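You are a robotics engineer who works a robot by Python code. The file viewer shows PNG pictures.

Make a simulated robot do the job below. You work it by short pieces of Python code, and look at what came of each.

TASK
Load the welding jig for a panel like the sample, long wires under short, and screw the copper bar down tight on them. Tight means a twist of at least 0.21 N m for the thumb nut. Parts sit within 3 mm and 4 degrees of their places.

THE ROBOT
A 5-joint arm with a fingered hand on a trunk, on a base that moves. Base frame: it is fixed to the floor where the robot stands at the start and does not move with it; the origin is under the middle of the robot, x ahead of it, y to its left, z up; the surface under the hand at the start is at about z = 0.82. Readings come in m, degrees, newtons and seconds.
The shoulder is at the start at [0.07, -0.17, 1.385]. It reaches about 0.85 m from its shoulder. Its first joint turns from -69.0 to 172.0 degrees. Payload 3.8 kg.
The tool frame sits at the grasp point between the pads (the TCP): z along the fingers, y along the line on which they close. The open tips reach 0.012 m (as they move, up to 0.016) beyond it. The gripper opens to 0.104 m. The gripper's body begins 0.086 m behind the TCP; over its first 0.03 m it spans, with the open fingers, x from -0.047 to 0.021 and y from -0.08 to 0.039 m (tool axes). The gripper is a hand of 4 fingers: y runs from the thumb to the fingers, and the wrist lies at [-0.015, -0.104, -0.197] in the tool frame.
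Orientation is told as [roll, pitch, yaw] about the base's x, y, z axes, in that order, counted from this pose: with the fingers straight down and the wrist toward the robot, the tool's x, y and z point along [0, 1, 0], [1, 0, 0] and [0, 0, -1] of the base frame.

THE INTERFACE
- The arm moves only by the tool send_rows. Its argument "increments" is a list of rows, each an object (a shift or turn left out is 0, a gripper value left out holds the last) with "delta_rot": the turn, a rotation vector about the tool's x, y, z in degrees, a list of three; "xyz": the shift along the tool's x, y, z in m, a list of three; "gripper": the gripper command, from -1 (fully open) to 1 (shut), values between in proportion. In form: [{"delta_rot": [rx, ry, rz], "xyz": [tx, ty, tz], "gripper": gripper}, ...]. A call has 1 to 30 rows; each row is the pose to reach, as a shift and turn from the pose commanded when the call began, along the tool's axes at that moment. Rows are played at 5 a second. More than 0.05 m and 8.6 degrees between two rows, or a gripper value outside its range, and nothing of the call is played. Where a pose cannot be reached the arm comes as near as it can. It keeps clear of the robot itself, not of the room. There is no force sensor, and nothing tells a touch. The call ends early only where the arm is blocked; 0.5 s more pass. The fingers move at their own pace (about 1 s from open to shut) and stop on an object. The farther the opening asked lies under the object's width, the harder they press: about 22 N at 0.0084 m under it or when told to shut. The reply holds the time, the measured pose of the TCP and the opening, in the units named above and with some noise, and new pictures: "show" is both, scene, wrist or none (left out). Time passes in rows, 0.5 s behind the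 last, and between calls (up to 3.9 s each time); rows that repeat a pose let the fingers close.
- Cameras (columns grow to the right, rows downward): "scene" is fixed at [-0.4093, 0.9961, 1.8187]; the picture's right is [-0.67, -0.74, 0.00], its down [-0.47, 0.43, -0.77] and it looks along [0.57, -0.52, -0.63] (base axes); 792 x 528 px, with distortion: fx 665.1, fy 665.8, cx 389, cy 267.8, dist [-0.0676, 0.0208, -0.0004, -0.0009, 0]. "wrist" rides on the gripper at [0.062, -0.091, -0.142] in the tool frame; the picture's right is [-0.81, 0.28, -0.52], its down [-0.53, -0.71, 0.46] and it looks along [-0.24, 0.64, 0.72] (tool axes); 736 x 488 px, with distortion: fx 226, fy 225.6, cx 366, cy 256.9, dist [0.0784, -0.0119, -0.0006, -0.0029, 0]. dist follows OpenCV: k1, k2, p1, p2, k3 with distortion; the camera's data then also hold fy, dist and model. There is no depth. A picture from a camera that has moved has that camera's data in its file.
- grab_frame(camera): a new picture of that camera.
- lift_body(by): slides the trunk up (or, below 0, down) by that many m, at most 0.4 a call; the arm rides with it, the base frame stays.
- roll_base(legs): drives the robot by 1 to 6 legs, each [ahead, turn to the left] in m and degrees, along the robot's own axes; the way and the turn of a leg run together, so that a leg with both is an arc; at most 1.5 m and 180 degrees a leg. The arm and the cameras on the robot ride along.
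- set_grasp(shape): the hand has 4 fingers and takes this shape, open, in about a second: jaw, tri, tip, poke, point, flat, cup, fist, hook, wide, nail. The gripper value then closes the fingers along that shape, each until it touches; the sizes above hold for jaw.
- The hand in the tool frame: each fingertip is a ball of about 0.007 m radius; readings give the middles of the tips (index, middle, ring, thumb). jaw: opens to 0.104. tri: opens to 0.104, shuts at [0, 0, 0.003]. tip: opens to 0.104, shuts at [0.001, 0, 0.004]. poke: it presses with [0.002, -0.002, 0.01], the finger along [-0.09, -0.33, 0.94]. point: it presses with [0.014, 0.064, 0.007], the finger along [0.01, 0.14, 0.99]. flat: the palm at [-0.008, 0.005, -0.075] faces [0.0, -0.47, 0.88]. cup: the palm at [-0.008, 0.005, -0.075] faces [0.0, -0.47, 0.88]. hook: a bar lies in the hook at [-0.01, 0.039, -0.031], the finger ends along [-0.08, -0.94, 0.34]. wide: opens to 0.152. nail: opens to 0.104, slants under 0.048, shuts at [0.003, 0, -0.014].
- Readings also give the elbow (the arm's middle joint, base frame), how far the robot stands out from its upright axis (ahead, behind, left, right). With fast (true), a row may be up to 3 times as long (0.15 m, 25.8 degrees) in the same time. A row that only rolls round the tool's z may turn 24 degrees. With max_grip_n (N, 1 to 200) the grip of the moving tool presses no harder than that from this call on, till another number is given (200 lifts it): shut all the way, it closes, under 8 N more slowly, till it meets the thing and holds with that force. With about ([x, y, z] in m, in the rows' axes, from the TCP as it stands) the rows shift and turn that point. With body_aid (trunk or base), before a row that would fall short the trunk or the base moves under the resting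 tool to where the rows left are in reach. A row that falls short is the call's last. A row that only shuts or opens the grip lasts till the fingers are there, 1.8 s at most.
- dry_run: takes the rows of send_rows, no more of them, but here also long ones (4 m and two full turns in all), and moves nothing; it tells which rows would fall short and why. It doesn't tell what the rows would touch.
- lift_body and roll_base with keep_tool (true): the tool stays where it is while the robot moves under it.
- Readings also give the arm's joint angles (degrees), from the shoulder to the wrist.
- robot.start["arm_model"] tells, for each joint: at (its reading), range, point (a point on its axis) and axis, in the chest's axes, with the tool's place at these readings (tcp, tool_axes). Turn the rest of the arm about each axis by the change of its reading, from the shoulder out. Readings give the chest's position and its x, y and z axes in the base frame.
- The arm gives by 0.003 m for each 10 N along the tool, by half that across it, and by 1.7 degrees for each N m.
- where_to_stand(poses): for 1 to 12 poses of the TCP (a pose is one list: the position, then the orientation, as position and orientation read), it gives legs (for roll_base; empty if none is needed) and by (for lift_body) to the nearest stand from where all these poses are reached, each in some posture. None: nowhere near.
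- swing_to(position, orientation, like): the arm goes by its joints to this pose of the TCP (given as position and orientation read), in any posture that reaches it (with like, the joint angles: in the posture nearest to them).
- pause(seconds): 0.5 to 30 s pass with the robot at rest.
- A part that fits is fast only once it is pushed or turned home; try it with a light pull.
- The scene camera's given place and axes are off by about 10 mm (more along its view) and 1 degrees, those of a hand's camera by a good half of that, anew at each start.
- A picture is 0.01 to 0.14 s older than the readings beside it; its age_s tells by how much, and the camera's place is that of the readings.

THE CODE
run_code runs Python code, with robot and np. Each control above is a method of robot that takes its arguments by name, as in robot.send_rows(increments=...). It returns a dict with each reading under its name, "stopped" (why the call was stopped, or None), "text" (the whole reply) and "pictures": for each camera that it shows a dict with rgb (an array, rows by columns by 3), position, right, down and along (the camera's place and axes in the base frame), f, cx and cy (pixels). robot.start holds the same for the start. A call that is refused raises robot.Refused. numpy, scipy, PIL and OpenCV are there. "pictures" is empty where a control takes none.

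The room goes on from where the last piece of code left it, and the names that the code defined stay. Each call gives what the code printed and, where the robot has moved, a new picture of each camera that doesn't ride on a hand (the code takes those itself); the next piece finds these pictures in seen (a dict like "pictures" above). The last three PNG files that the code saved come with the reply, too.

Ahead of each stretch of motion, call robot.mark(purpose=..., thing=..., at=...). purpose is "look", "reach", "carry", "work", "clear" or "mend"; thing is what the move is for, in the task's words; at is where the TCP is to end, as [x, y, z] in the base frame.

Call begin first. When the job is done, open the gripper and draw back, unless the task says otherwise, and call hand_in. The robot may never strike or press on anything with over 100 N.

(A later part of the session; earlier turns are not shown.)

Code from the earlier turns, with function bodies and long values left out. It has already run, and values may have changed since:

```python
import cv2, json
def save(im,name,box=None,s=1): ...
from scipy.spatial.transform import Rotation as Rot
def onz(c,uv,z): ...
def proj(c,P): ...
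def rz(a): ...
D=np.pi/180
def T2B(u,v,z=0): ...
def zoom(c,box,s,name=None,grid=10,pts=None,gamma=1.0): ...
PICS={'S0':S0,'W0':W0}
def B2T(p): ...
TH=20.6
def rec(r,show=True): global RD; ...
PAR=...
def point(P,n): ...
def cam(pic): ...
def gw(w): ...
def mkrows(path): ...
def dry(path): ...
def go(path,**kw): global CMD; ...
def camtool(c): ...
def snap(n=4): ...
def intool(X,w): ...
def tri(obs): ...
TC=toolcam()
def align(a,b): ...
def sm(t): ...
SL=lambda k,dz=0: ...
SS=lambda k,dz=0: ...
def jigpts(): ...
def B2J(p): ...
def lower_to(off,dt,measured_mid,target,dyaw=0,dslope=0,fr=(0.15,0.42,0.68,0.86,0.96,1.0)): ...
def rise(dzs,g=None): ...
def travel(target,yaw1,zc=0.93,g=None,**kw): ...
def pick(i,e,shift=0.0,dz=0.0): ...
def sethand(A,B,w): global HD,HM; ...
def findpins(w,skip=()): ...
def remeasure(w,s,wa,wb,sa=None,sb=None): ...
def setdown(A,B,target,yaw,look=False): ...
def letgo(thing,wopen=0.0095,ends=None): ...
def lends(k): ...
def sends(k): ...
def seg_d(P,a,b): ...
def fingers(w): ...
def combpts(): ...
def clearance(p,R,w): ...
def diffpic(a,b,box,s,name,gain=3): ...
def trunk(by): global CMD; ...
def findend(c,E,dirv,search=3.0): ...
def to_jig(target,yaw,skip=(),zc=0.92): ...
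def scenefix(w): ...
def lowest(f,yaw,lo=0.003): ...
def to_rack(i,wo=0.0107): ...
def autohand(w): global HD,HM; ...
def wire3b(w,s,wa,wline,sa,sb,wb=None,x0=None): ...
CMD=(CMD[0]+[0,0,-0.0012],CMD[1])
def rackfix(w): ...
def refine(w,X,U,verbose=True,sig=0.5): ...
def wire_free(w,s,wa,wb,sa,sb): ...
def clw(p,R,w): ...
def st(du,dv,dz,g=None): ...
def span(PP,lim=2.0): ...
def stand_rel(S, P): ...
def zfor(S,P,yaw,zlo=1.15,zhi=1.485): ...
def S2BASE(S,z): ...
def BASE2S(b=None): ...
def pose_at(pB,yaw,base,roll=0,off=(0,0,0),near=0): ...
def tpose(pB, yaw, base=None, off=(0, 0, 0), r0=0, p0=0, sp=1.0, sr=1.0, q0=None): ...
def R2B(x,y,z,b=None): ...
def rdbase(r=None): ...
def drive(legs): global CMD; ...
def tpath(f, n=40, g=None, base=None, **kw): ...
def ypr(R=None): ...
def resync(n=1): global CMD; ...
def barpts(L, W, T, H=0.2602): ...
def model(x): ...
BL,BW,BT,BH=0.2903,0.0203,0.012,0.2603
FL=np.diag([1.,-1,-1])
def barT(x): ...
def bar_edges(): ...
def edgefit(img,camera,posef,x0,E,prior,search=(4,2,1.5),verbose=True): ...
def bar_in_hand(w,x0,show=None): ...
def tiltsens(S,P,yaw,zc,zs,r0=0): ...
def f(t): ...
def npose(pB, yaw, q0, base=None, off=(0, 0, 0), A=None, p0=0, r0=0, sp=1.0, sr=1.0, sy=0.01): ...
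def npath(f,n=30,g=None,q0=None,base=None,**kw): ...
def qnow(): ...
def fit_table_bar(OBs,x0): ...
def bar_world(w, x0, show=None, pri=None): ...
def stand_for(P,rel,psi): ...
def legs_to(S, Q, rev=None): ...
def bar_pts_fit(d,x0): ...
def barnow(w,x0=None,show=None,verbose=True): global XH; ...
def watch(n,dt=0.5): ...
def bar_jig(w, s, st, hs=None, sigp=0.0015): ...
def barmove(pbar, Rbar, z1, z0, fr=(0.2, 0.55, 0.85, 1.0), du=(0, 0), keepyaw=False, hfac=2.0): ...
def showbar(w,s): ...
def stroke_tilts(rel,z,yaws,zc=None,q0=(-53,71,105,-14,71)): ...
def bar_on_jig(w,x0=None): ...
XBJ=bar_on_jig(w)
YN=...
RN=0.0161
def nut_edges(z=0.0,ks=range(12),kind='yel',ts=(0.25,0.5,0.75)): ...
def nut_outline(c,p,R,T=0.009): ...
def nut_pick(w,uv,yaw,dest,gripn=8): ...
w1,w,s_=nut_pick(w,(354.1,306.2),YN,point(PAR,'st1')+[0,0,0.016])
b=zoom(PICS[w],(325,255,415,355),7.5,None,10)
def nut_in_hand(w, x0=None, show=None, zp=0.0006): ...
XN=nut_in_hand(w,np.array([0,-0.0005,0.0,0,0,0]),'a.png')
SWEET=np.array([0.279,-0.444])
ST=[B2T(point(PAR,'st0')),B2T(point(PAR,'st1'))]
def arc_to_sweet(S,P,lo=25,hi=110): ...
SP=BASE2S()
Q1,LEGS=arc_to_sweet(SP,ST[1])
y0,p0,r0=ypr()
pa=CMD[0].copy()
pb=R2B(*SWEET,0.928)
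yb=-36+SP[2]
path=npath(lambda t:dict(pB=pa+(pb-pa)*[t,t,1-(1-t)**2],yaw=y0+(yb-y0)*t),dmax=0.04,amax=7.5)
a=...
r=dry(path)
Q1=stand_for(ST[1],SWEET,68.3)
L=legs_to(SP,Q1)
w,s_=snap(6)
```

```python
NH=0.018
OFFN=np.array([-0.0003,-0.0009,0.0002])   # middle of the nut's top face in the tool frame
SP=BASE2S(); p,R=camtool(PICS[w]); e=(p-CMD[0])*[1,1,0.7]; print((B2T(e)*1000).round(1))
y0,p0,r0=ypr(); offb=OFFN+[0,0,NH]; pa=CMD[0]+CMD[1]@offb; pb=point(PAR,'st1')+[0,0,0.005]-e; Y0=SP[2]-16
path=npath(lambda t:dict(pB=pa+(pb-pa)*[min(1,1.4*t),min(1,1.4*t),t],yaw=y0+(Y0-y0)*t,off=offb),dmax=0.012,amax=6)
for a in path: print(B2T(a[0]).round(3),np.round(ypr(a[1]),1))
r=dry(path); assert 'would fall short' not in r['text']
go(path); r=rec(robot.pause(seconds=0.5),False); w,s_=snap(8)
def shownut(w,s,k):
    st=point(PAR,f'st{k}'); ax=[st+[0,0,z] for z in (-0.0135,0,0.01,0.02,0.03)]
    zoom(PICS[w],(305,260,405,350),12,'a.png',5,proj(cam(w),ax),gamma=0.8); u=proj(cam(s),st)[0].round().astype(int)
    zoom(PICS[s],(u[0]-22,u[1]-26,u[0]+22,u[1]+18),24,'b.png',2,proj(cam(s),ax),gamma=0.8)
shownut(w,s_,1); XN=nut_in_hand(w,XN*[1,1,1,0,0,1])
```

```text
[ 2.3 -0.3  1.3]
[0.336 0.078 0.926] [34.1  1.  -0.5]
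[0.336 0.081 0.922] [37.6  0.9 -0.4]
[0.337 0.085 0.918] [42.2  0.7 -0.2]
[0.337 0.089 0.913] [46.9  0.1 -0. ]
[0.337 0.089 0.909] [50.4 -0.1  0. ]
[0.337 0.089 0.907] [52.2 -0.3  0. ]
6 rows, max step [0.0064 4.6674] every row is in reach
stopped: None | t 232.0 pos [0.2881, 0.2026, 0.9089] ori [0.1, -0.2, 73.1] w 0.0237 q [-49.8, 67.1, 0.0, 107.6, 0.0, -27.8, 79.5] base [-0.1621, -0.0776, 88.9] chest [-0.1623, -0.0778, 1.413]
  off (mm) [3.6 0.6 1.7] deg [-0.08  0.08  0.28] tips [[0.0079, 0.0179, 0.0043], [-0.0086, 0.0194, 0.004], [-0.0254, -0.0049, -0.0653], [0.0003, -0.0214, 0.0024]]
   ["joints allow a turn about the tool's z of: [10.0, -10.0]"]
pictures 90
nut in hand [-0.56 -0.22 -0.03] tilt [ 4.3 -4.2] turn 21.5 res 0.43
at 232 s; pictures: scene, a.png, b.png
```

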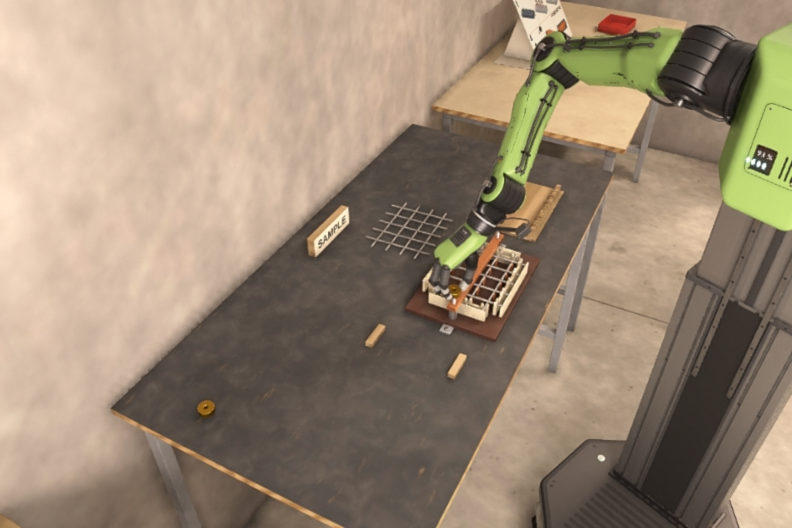

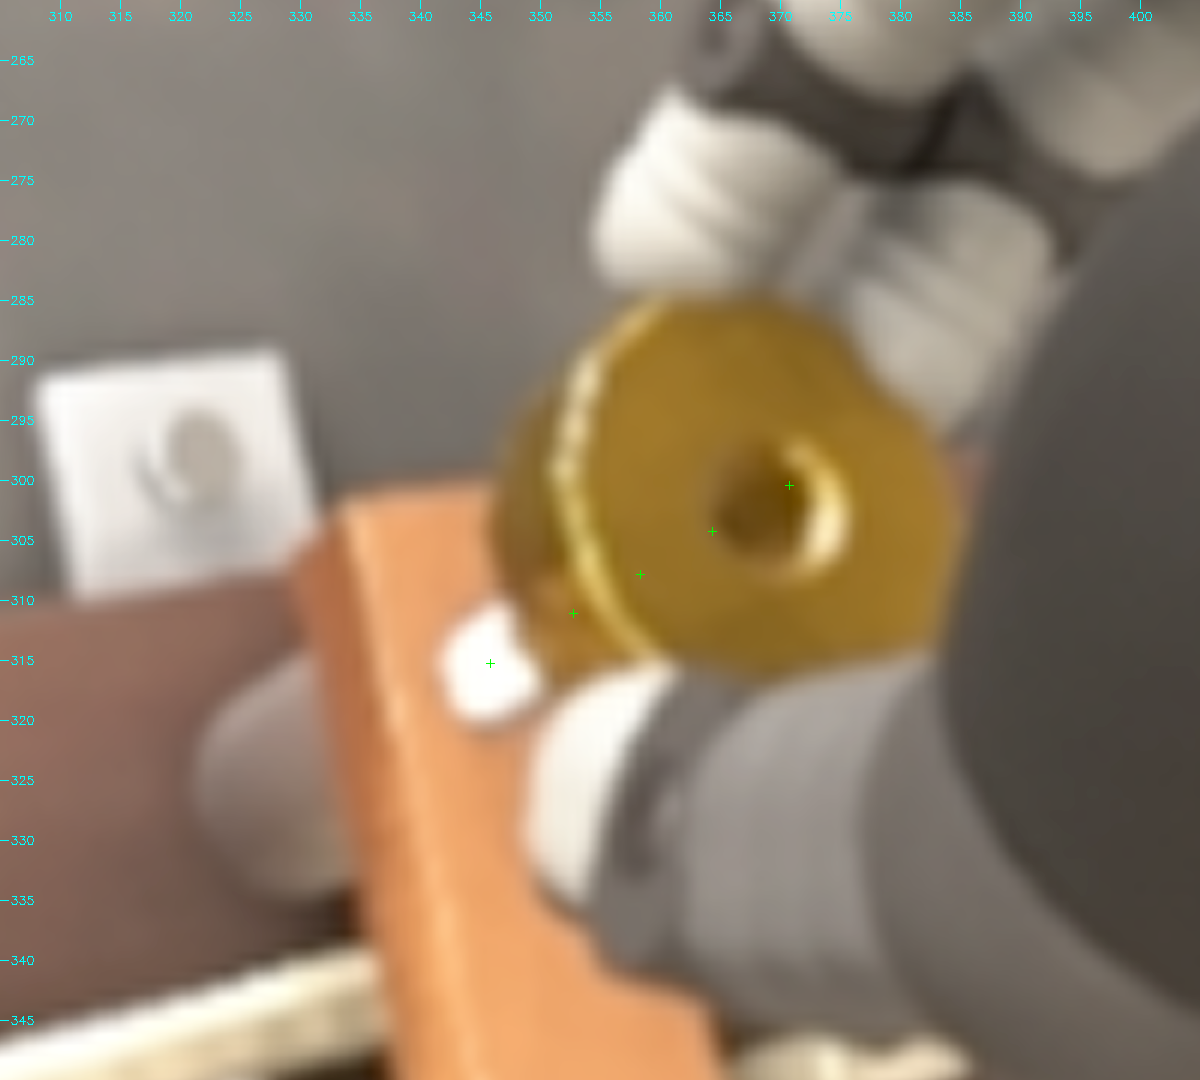

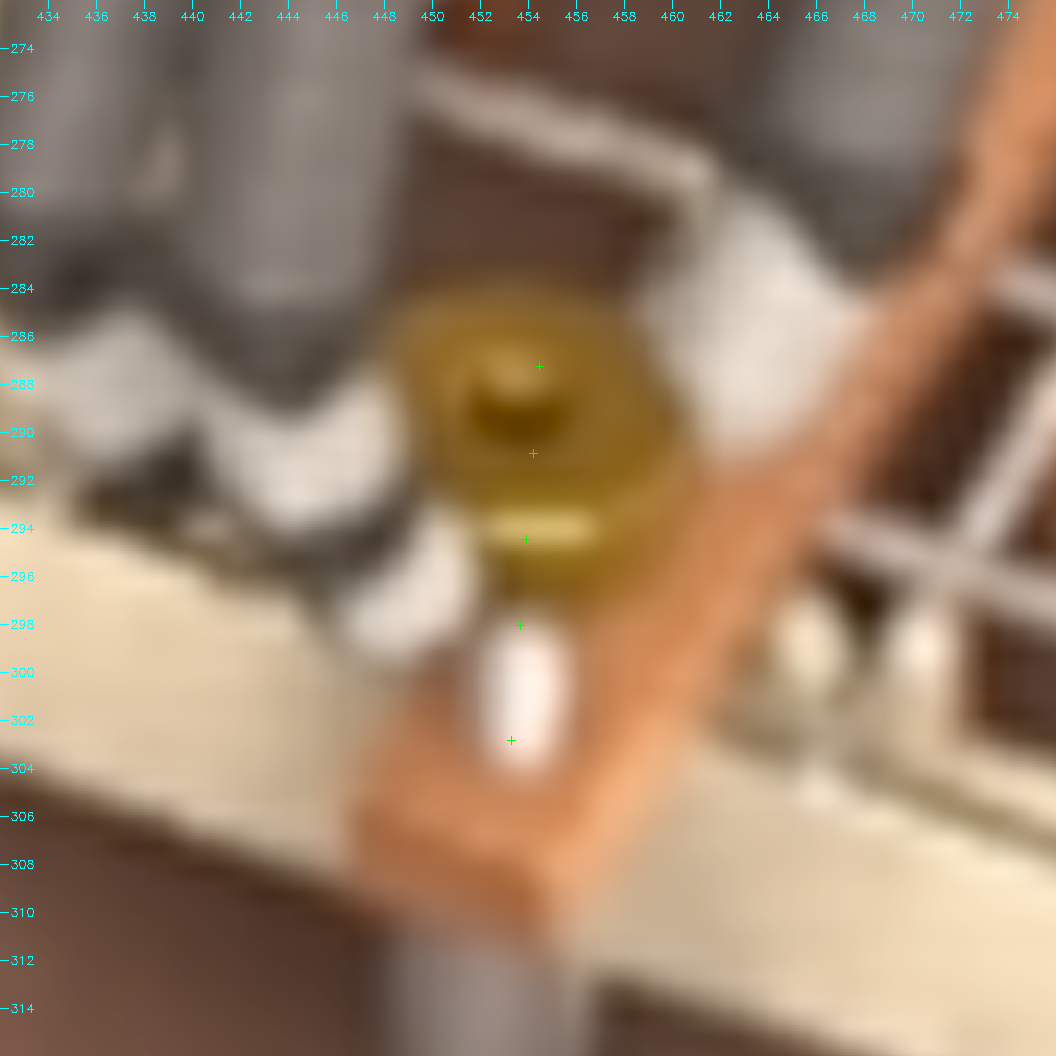

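```python
Pn=tri([(cam(w),(369.3,302.6),1/0.18**2),(cam(s_),(453.6,288.7),9/1.5**2)]); print((B2T(Pn-point(PAR,'st1'))*1000).round(1),intool(Pn,w),proj(cam(w),Pn),proj(cam(s_),Pn))
p,R=camtool(PICS[w]); print('by hand pose',(B2T(p+R@OFFN-point(PAR,'st1'))*1000).round(1), proj(TC,OFFN), 'cmd',(B2T(CMD[0]+CMD[1]@OFFN-point(PAR,'st1'))*1000).round(1))
for ww in ('W87','W88','W89','W90'): 
    print(ww); 
o=[zoom(PICS[k],(340,275,395,325),7,None,10,proj(TC,OFFN),gamma=0.7) for k in ('W87','W88','W89','W90')]; save(np.vstack([np.hstack(o[:2]),np.hstack(o[2:])]),'a.png')
print(proj(cam('S88'),camtool(PICS['W88'])[0]+camtool(PICS['W88'])[1]@OFFN),proj(cam('S89'),camtool(PICS['W89'])[0]+camtool(PICS['W89'])[1]@OFFN))
```

```text
[ 1.8 -0.4 24.9] [-0.0011 -0.0009 -0.0003] [[369.3093 302.5993]] [[453.6178 288.7219]]
by hand pose [ 1.1  0.1 24.5] [[368.0614 302.366 ]] cmd [-2.3  0.2 21.7]
W87
W88
W89
W90
[[267.2455 420.8066]] [[458.1335 278.6818]]
at 232 s; pictures: a.png
```

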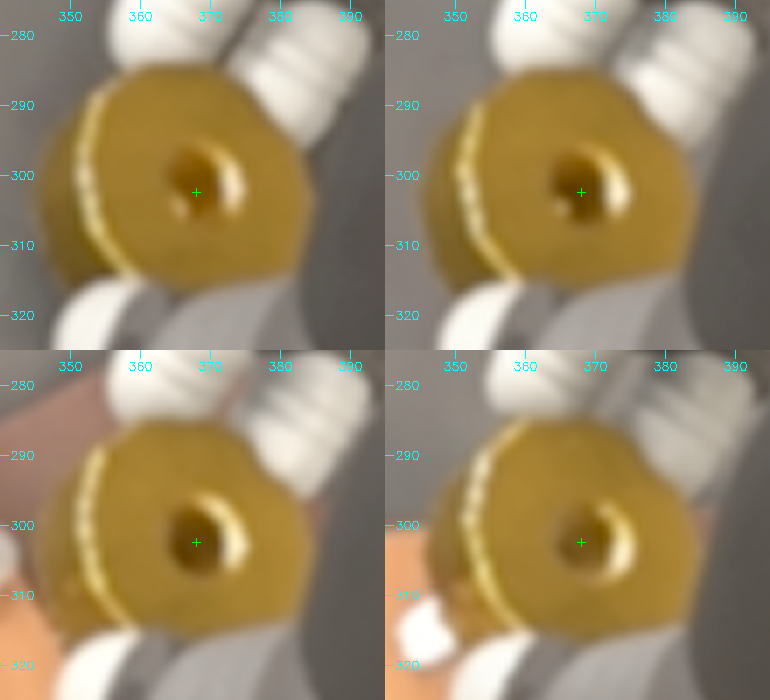

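```python
OFFN=np.array([-0.001,-0.0009,-0.0002])
def nutpose(P,yaw,q,off=None,**kw):
    s=npose(P,yaw,q,off=(OFFN+[0,0,0.005]) if off is None else off,**kw); return s
pa=CMD[0]+CMD[1]@(OFFN+[0,0,0.005]); d=-(Pn-point(PAR,'st1'))+[0,0,NH-0.003]; print((B2T(d)*1000).round(1)); q=qnow(); path=[]
for t in (0.15,0.4,0.62,0.82,0.95,1.0):
    h=min(1,3.5*t); s=nutpose(pa+d*[h,h,t],Y0,q); path.append((s[0],s[1],None))
PC=pa+d; print(s[2])
go(path); w,s_=snap(8); shownut(w,s_,1)
```

```text
[-1.8  0.4 -9.9]
[-1.476   0.0325 52.2197]
stopped: None | t 234.3 pos [0.2842, 0.2019, 0.8989] ori [0.3, -1.6, 72.9] w 0.025 q [-47.2, 61.9, 0.0, 105.9, 0.0, -26.8, 74.1] base [-0.1621, -0.0776, 88.9] chest [-0.1614, -0.0789, 1.4152]
  off (mm) [1.6 0.3 1.6] deg [0.2  0.22 0.09] tips [[0.0087, 0.0181, 0.0036], [-0.0091, 0.019, 0.0043], [-0.0252, -0.0036, -0.0663], [-0.0002, -0.021, 0.002]]
   ["joints allow a turn about the tool's z of: [40.0, 0.0]"]
pictures 91
at 234 s; pictures: scene, a.png, b.png
```

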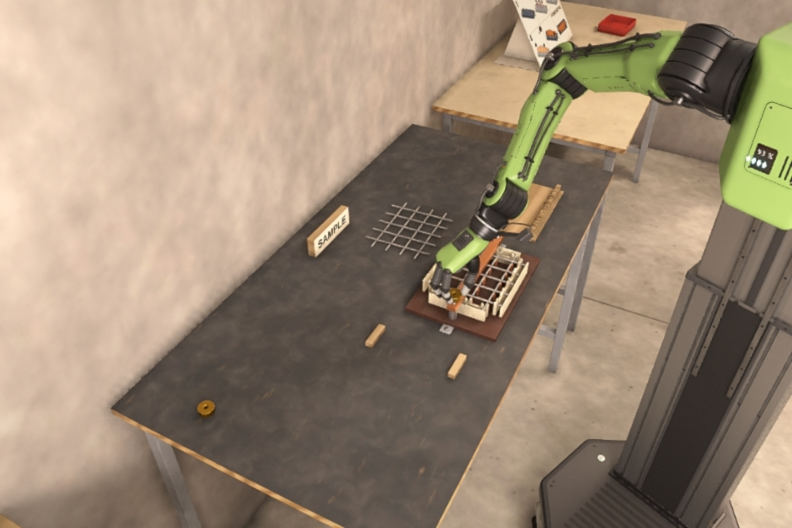

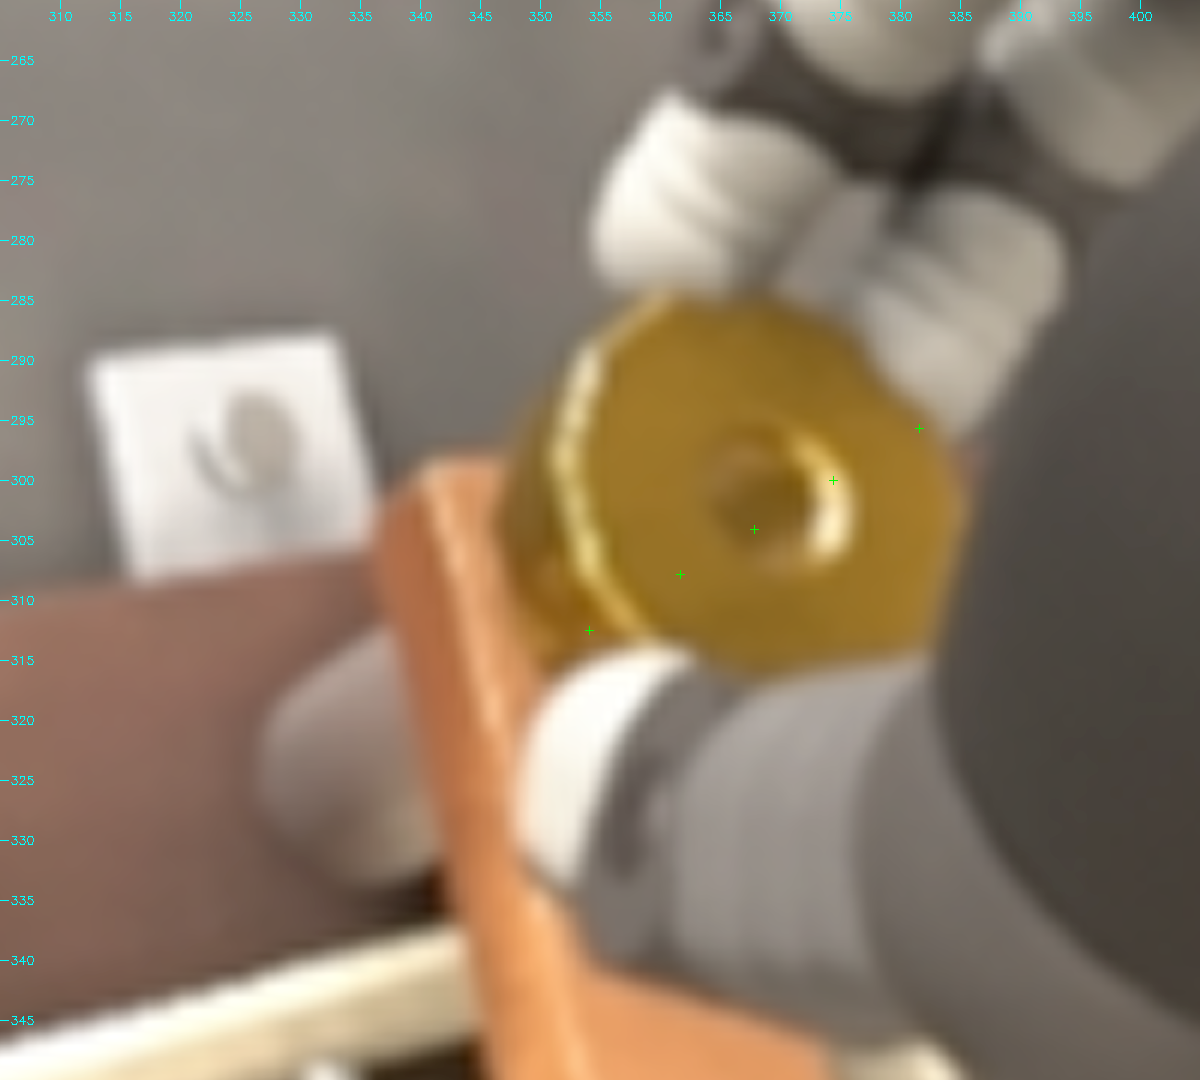

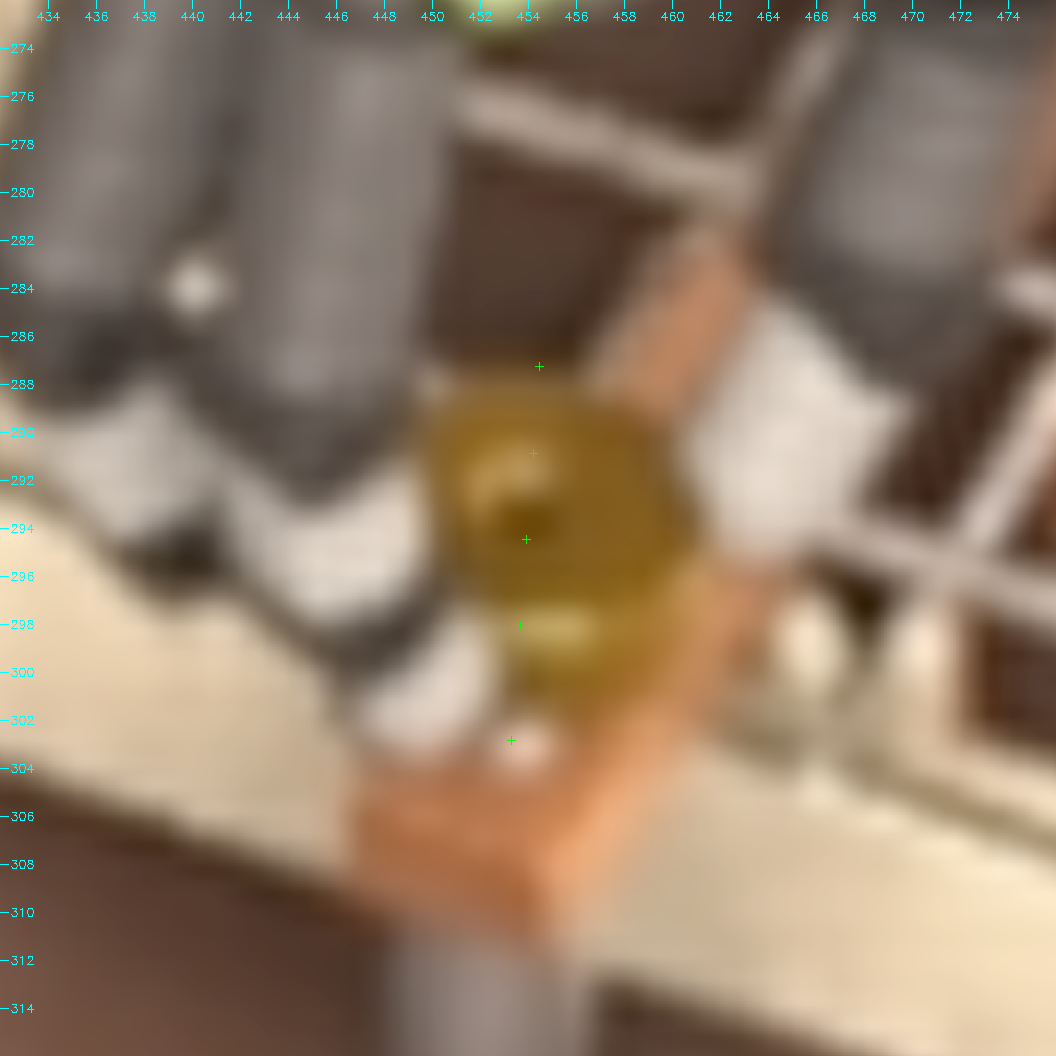

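```python
path=[]
for dz in (0.0015,0.003,0.004):
    s=nutpose(PC-[0,0,dz],Y0,q); path.append((s[0],s[1],None))
PC=PC-[0,0,0.004]; print(s[2]); go(path); w,s_=snap(8); shownut(w,s_,1)
p,R=camtool(PICS[w]); print('by hand pose',(B2T(p+R@OFFN-point(PAR,'st1'))*1000).round(1))
```

```text
[-1.8768 -0.0322 52.2207]
stopped: None | t 235.2 pos [0.2855, 0.2016, 0.896] ori [0.2, -2.0, 72.9] w 0.025 q [-46.5, 60.4, 0.0, 105.1, 0.0, -26.4, 72.5] base [-0.1621, -0.0777, 88.9] chest [-0.161, -0.0792, 1.4152]
  off (mm) [ 2.9 -0.   2.7] deg [0.19 0.19 0.09] tips [[0.0087, 0.0181, 0.0036], [-0.0098, 0.0193, 0.0037], [-0.0252, -0.0036, -0.0663], [-0.0002, -0.021, 0.002]]
   ["joints allow a turn about the tool's z of: [10.0, 0.0]"]
pictures 92
by hand pose [-0.9 -0.7  9.9]
at 235 s; pictures: scene, a.png, b.png
```

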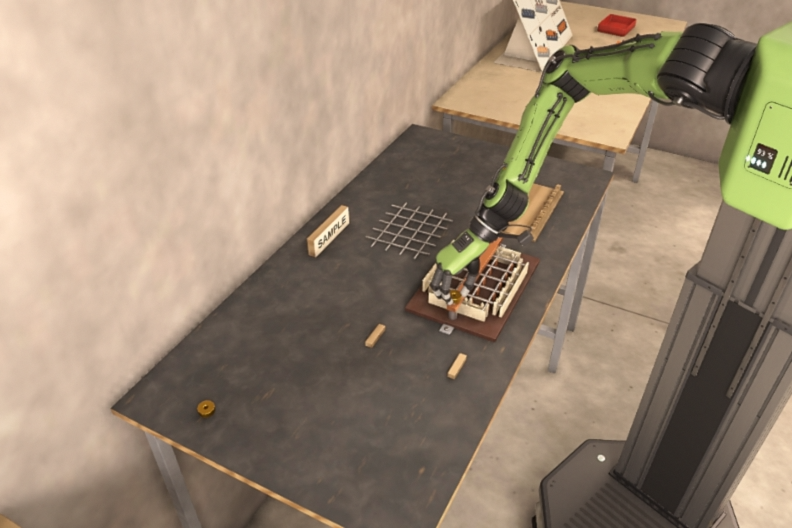

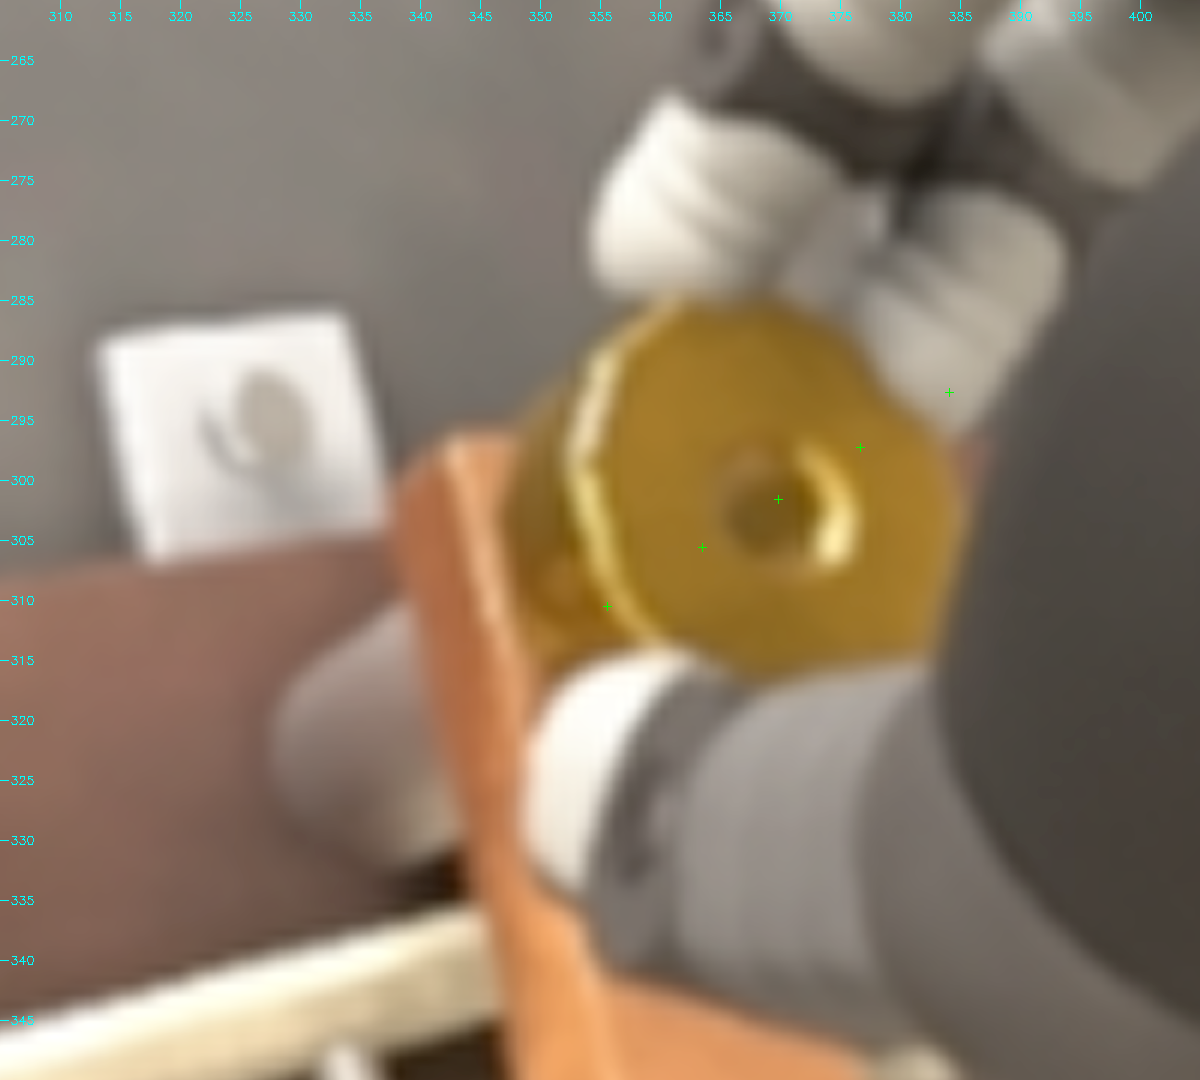

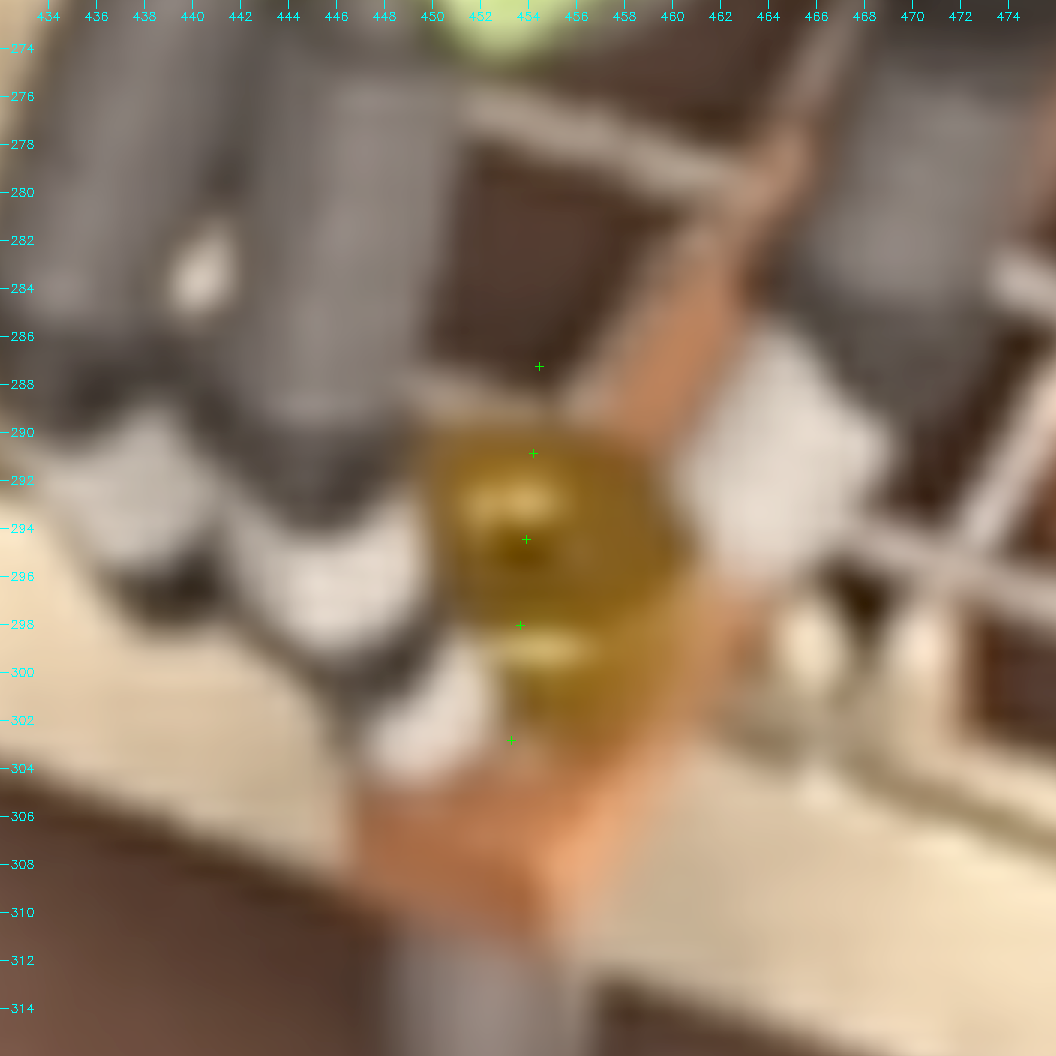

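```python
K=1; AX=point(PAR,f'st{K}').copy(); print('cmd grip point - stud top',(B2T(PC-AX)*1000).round(1))
YA,YE=SP[2]-16,SP[2]-118
def turn_rows(Pa,Pb,ya,yb,amax,g=None,ease=(1,1),q0=None):
    return npath(lambda t:dict(pB=Pa+(Pb-Pa)*t,yaw=ya+(yb-ya)*t,off=OFFN+[0,0,0.005]),n=14,g=g,dmax=0.04,amax=amax,ease=ease,q0=q0)
robot.mark(purpose='work',thing='thumb nut',at=(AX+[0,0,0.008]).tolist())
PE=PC+T2B(0.0008,-0.0005,-0.0003)
path=turn_rows(PC,PE,YA,YE,8.2); print([np.round(ypr(a[1]),1).tolist() for a in path]); r=dry(path); assert 'would fall short' not in r['text']
go(path); w,s_=snap(8); shownut(w,s_,1)
p,R=camtool(PICS[w]); print('by hand pose',(B2T(p+R@OFFN-AX)*1000).round(1))
```

```text
cmd grip point - stud top [-3.5  0.2  3.2]
[[49.2, -1.7, 0.0], [43.4, -1.4, 0.0], [35.7, -1.1, 0.0], [28.1, -0.9, 0.0], [20.4, -0.6, -0.0], [12.7, -0.2, -0.0], [5.0, 0.2, 0.0], [-2.6, 0.6, 0.0], [-10.3, 0.9, 0.0], [-18.0, 1.0, 0.0], [-25.7, 1.0, -0.0], [-33.3, 0.8, -0.1], [-41.0, 0.3, -0.0], [-46.7, -0.2, 0.0], [-49.8, -0.6, 0.1]]
15 rows, max step [0.0003 7.679 ] every row is in reach
stopped: None | t 238.5 pos [0.2868, 0.2025, 0.8952] ori [0.1, -0.3, -28.8] w 0.0238 q [-11.2, 32.9, 0.0, 100.3, 0.0, -107.2, 119.0] base [-0.1621, -0.0776, 88.9] chest [-0.1612, -0.0786, 1.4152]
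  off (mm) [1.3 1.6 2.2] deg [0.11 0.23 0.38] tips [[0.0087, 0.0181, 0.0036], [-0.0083, 0.0204, 0.0044], [-0.0252, -0.0036, -0.0663], [0.0008, -0.0205, 0.0026]]
   ["joints allow a turn about the tool's z of: [0.0, 0.0]"]
pictures 93
by hand pose [-1.   0.7  9.9]
at 238 s; pictures: scene, a.png, b.png
```

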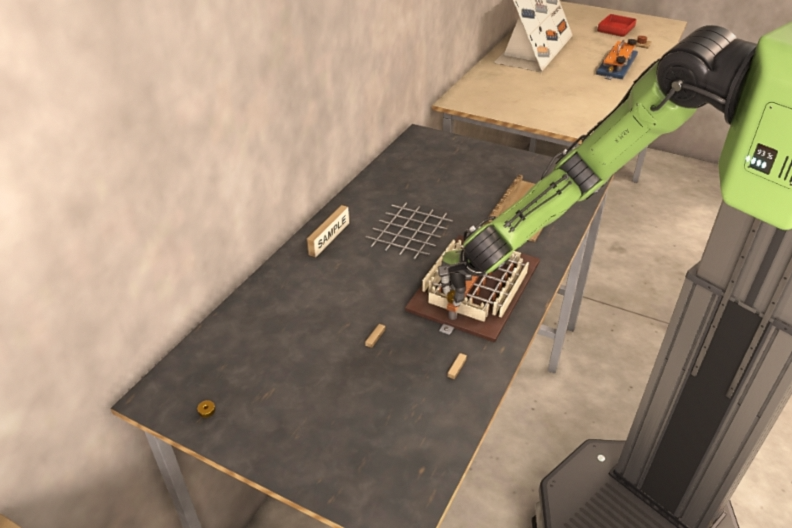

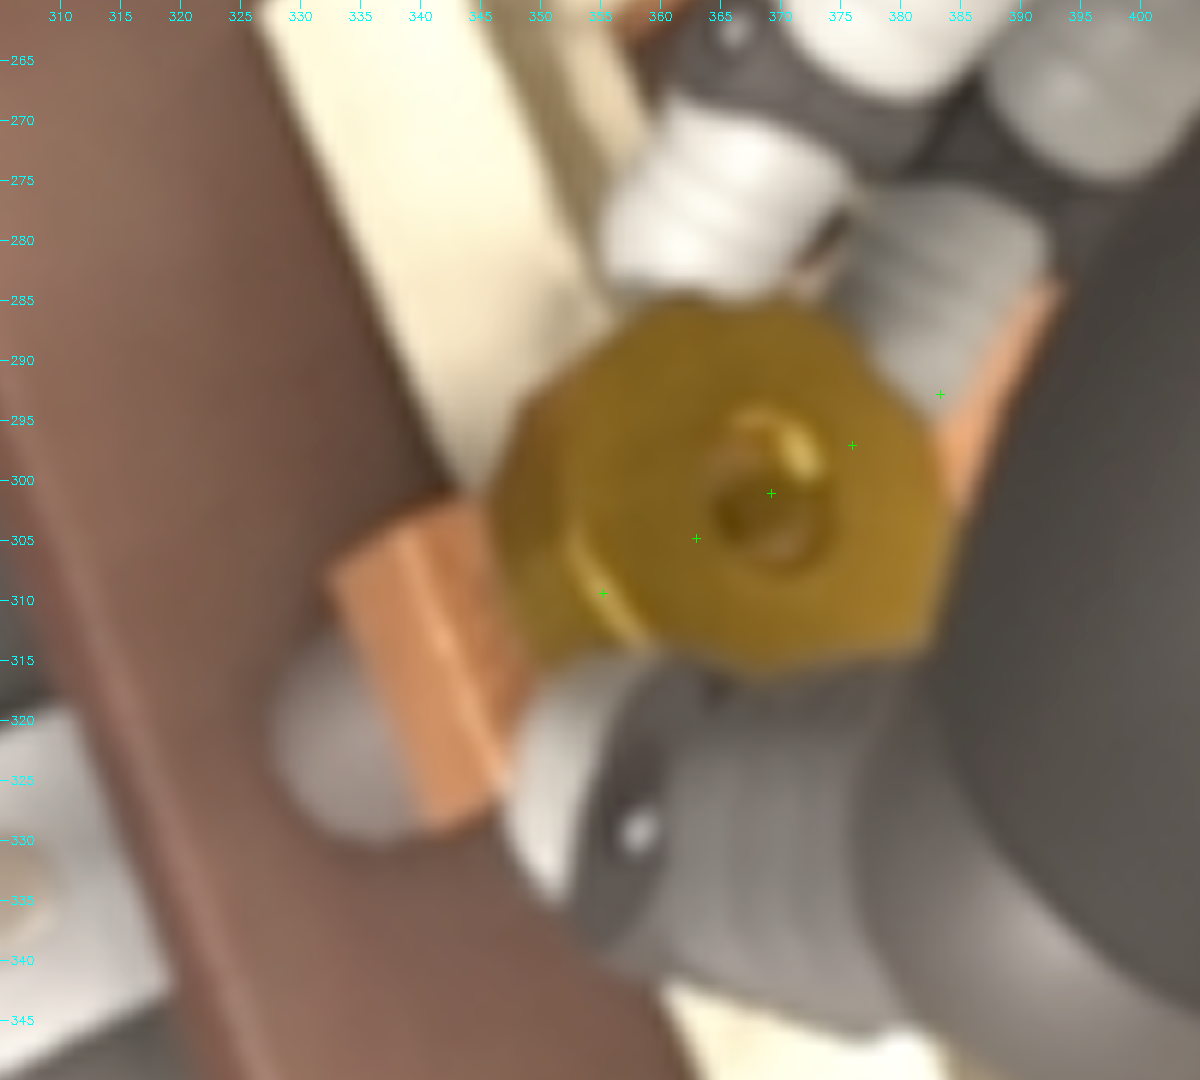

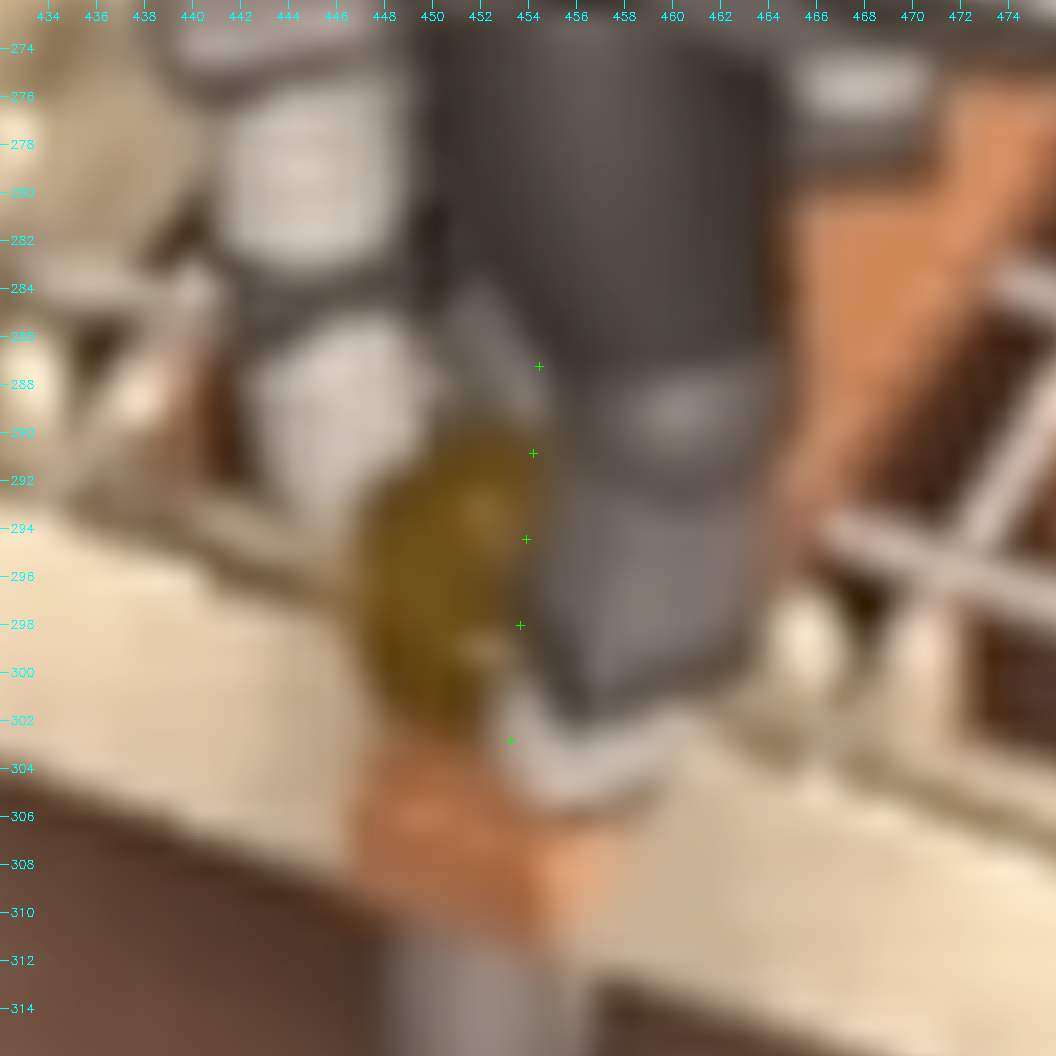

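```python
WO=0.042
YA=SP[2]-10
PS=PC+T2B(0.0008,0,0.0003)
path=[(CMD[0],CMD[1],gw(WO))]+turn_rows(PE,PS,YE,YA,17); print(len(path))
r=robot.dry_run(increments=mkrows(path)); print(r['text'].split('\n')[0])
go(path,fast=True); w,s_=snap(8); shownut(w,s_,1)
p,R=camtool(PICS[w]); print('by hand pose',(B2T(p+R@OFFN-AX)*1000).round(1))
```

```text
10
every row is in reach
stopped: None | t 241.7 pos [0.284, 0.2028, 0.8953] ori [0.0, -2.7, 79.1] w 0.0417 q [-47.4, 61.8, 0.0, 103.4, 0.0, -20.3, 69.2] base [-0.1621, -0.0776, 88.9] chest [-0.1617, -0.0789, 1.4152]
  off (mm) [0.8 1.  1.7] deg [0.32 0.13 0.28] tips [[0.0084, 0.0279, 0.0045], [-0.0096, 0.0277, 0.0034], [-0.0244, -0.0068, -0.0558], [0.0004, -0.0288, 0.0028]]
   ["joints allow a turn about the tool's z of: [10.0, 0.0]"]
pictures 94
by hand pose [-1.2  0.6 10.3]
at 242 s; pictures: scene, a.png, b.png
```

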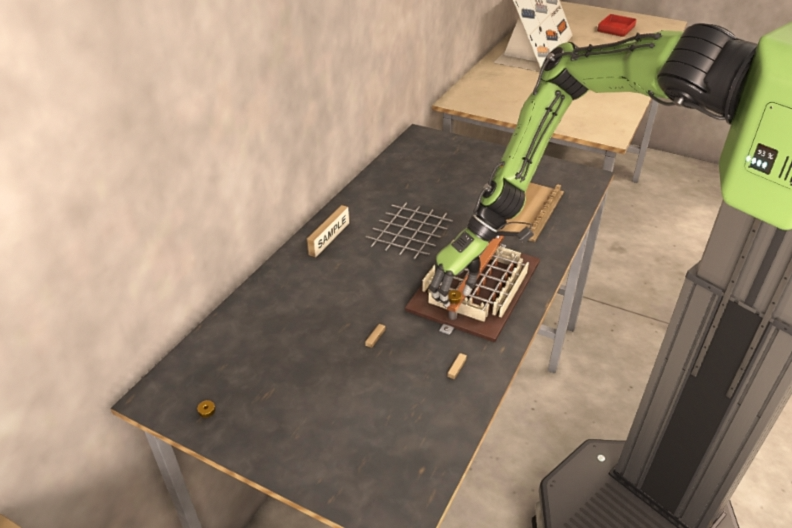

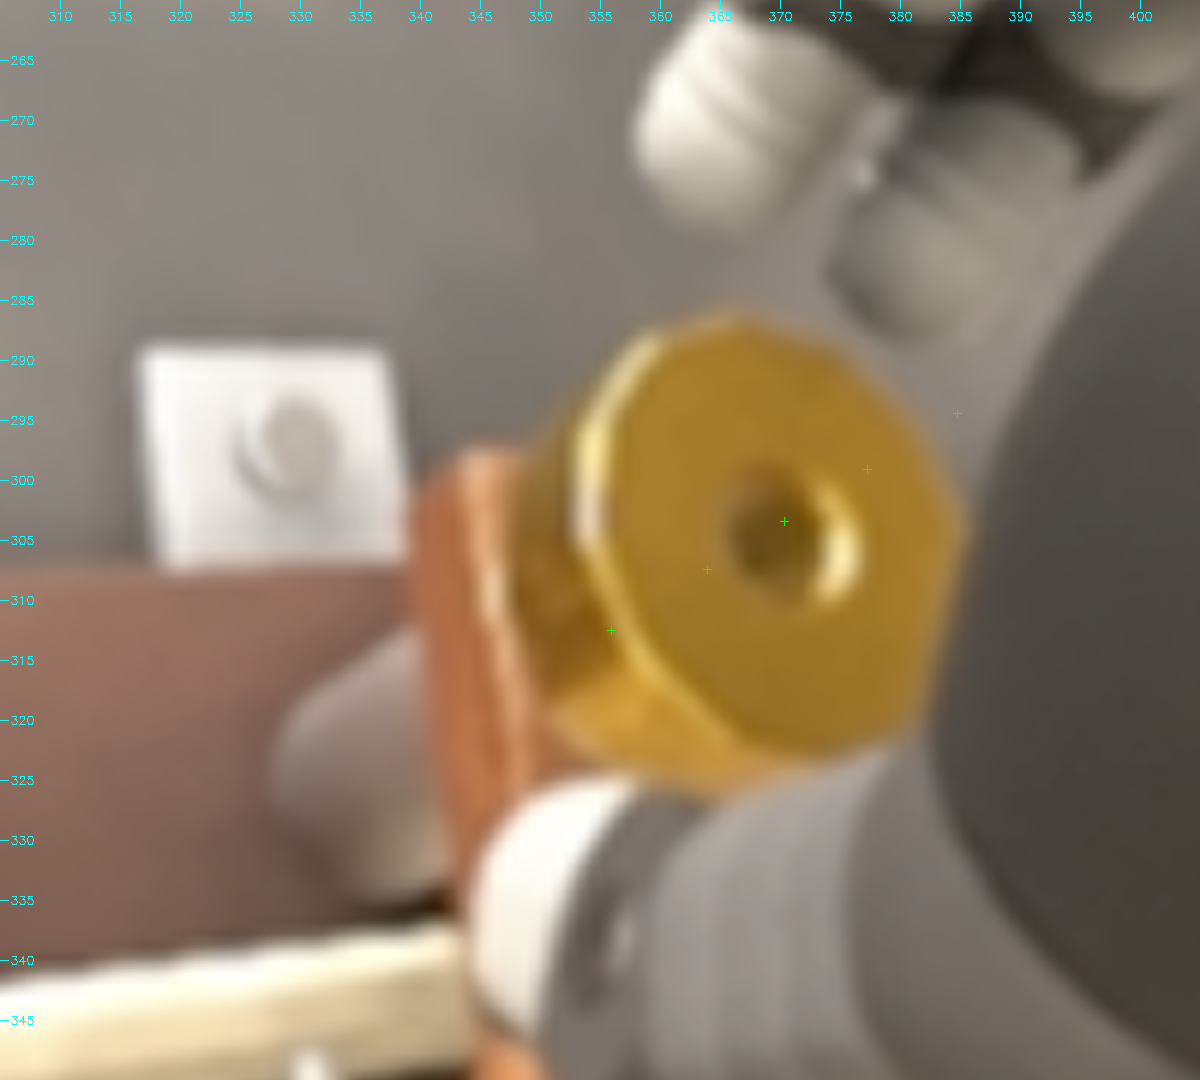

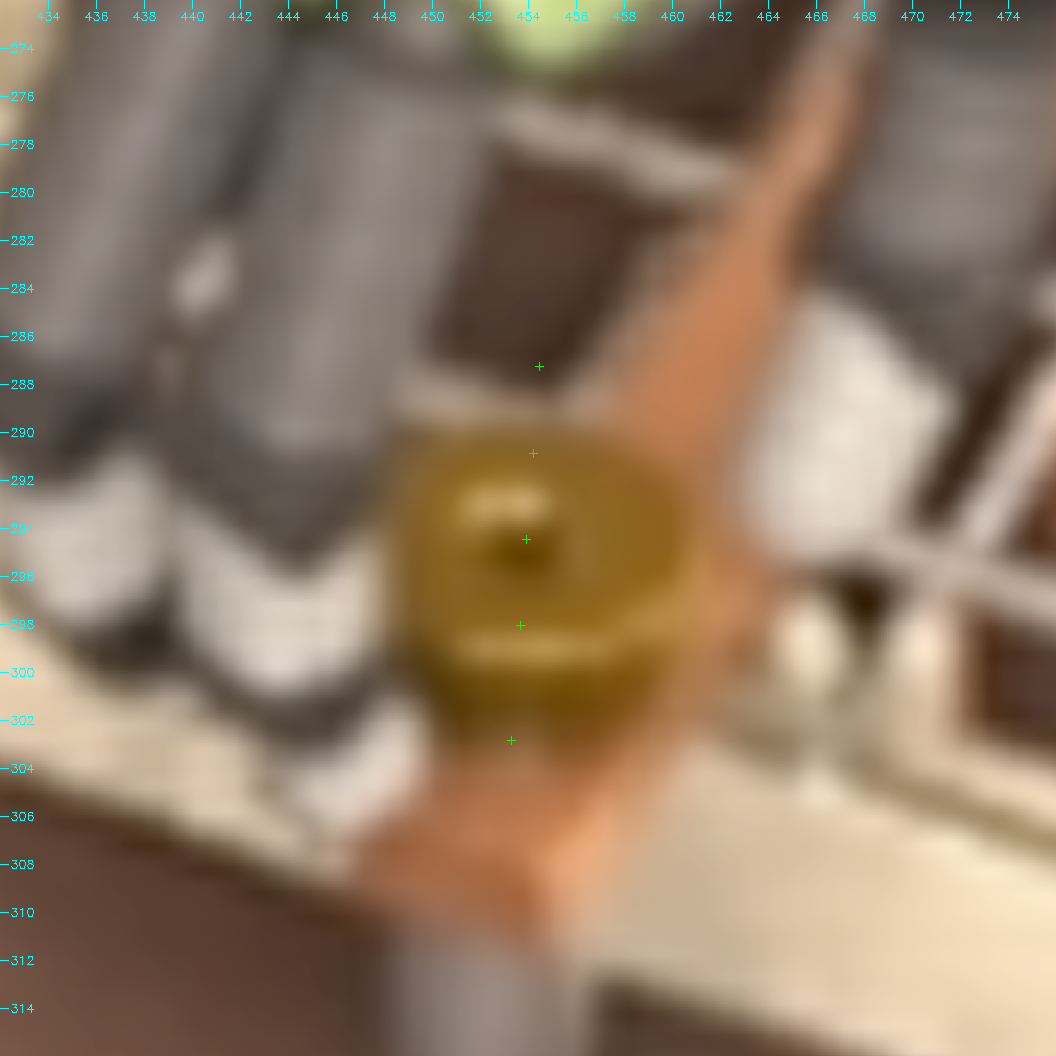

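```python
def hand_mask(img):
    return None
def vis(U,img,dark=None):
    # outside the fixed outline of the thumb and palm in the wrist picture (open hand)
    poly=np.array([(343,322),(378,321),(381,300),(392,275),(356,258),(356,240),(415,200),(560,200),(736,240),(736,488),(560,420),(470,335),(420,362),(345,362)],np.float32)
    return np.array([cv2.pointPolygonTest(poly,(float(u[0]),float(u[1])),False)<0 for u in U])
BARP=(T2B(XBJ[0],XBJ[1],0.872),rz((XBJ[2]+TH)*D))
def nut_on_stud(w,k,z0,show=None,verbose=True):
    st=point(PAR,f'st{k}'); c0=PICS[w]; img=c0['rgb']; sg=1 if k==1 else -1; pb,Rb=BARP; cp=cam(w)['position']; side=np.sign((Rb.T@(cp-pb))[1])
    # 1. camera shift from the bar's edges near the stud
    L,W,T=BL/2,BW/2,BT; E=[]
    def seg(a,b,n,kind):
        a,b=np.array(a,float),np.array(b,float)
        for t in np.linspace(0,1,n): E.append((a+(b-a)*t,(b-a)/np.linalg.norm(b-a),kind))
    seg([sg*(L-0.002),side*W,-T],[sg*(L-0.09),side*W,-T],25,'sil'); seg([sg*(L-0.06),-side*W,0],[sg*(L-0.12),-side*W,0],12,'sil')
    seg([sg*L,side*W,-0.002],[sg*L,side*W,-T+0.002],6,'sil'); seg([sg*L,side*(W-0.001),0],[sg*L,side*(W-0.004),0],4,'sil')
    c=cam(w); ok=vis(proj(c,np.array([e[0] for e in E])@Rb.T+pb),img); E=[e for e,o in zip(E,ok) if o]
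    xb,Q,wt=edgefit(img,c,lambda x:(pb+x[:3],Rb),np.zeros(3),E,lambda y:y/np.array([0.0015,0.0015,0.0006]),search=(3,2,1.5),verbose=False)
    # 2. the nut's top outline, on the stud axis moved by the same shift
    posef=lambda x:(st+xb+[x[0],x[1],x[2]],rz(x[3])); best=None
    for a in np.arange(0,30,6.):
        xi=np.array([0,0,z0,a*D]); p,R=posef(xi); En=nut_edges(ts=(0.15,0.38,0.62,0.85)); Pw=np.array([e[0] for e in En])@R.T+p; U=proj(c,Pw)
        near=((Pw-p)[:,:2]@(cp-p)[:2])/RN/np.linalg.norm((cp-p)[:2])
        En2=[(e[0],e[1],'yel') for e,o,n in zip(En,vis(U,img),near) if o and n<-0.05]+[(e[0]+[0,0,-0.0105],e[1],'yel') for e,o,n in zip(En,vis(proj(c,Pw-[0,0,0.0105]),img),near) if o and n>0.25]+[(e[0],e[1],'lum') for e,o,n in zip(En,vis(U,img),near) if o and n>0.25]
        x,Q,wt=edgefit(img,c,posef,xi,En2,lambda y:y[:2]/0.0004,search=(2.5,1.5,1.2),verbose=False); p,R=posef(x)
        s=np.minimum(np.linalg.norm(proj(c,np.array([e[0] for e in En2])@R.T+p)-Q,axis=1),0.8).mean()
        if best is None or s<best[0]: best=(s,x)
    x=best[1]
    if verbose: print('nut top over stud top %.2f mm, turn %.1f, side'%(x[2]*1000,(x[3]/D-TH)%30),(B2T([x[0],x[1],0])[:2]*1000).round(1),'bar shift',(B2T(xb)*1000).round(1),'res %.2f'%best[0])
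    if show: zoom(PICS[w],(315,265,400,350),13,show,5,np.vstack([nut_outline(c,*posef(x),0.0105),proj(c,np.array(list(barpts(BL,BW,BT).values()))@Rb.T+pb+xb)]),gamma=0.8)
    return x,xb
x,xb=nut_on_stud(w,1,0.0102,'a.png'); HIST=[(w,s_,x[2],x[3])]
```

```text
nut top over stud top 9.83 mm, turn 28.7, side [-0.2  0.2] bar shift [ 0.8 -0.3 -1.7] res 0.29
at 242 s; pictures: a.png
```

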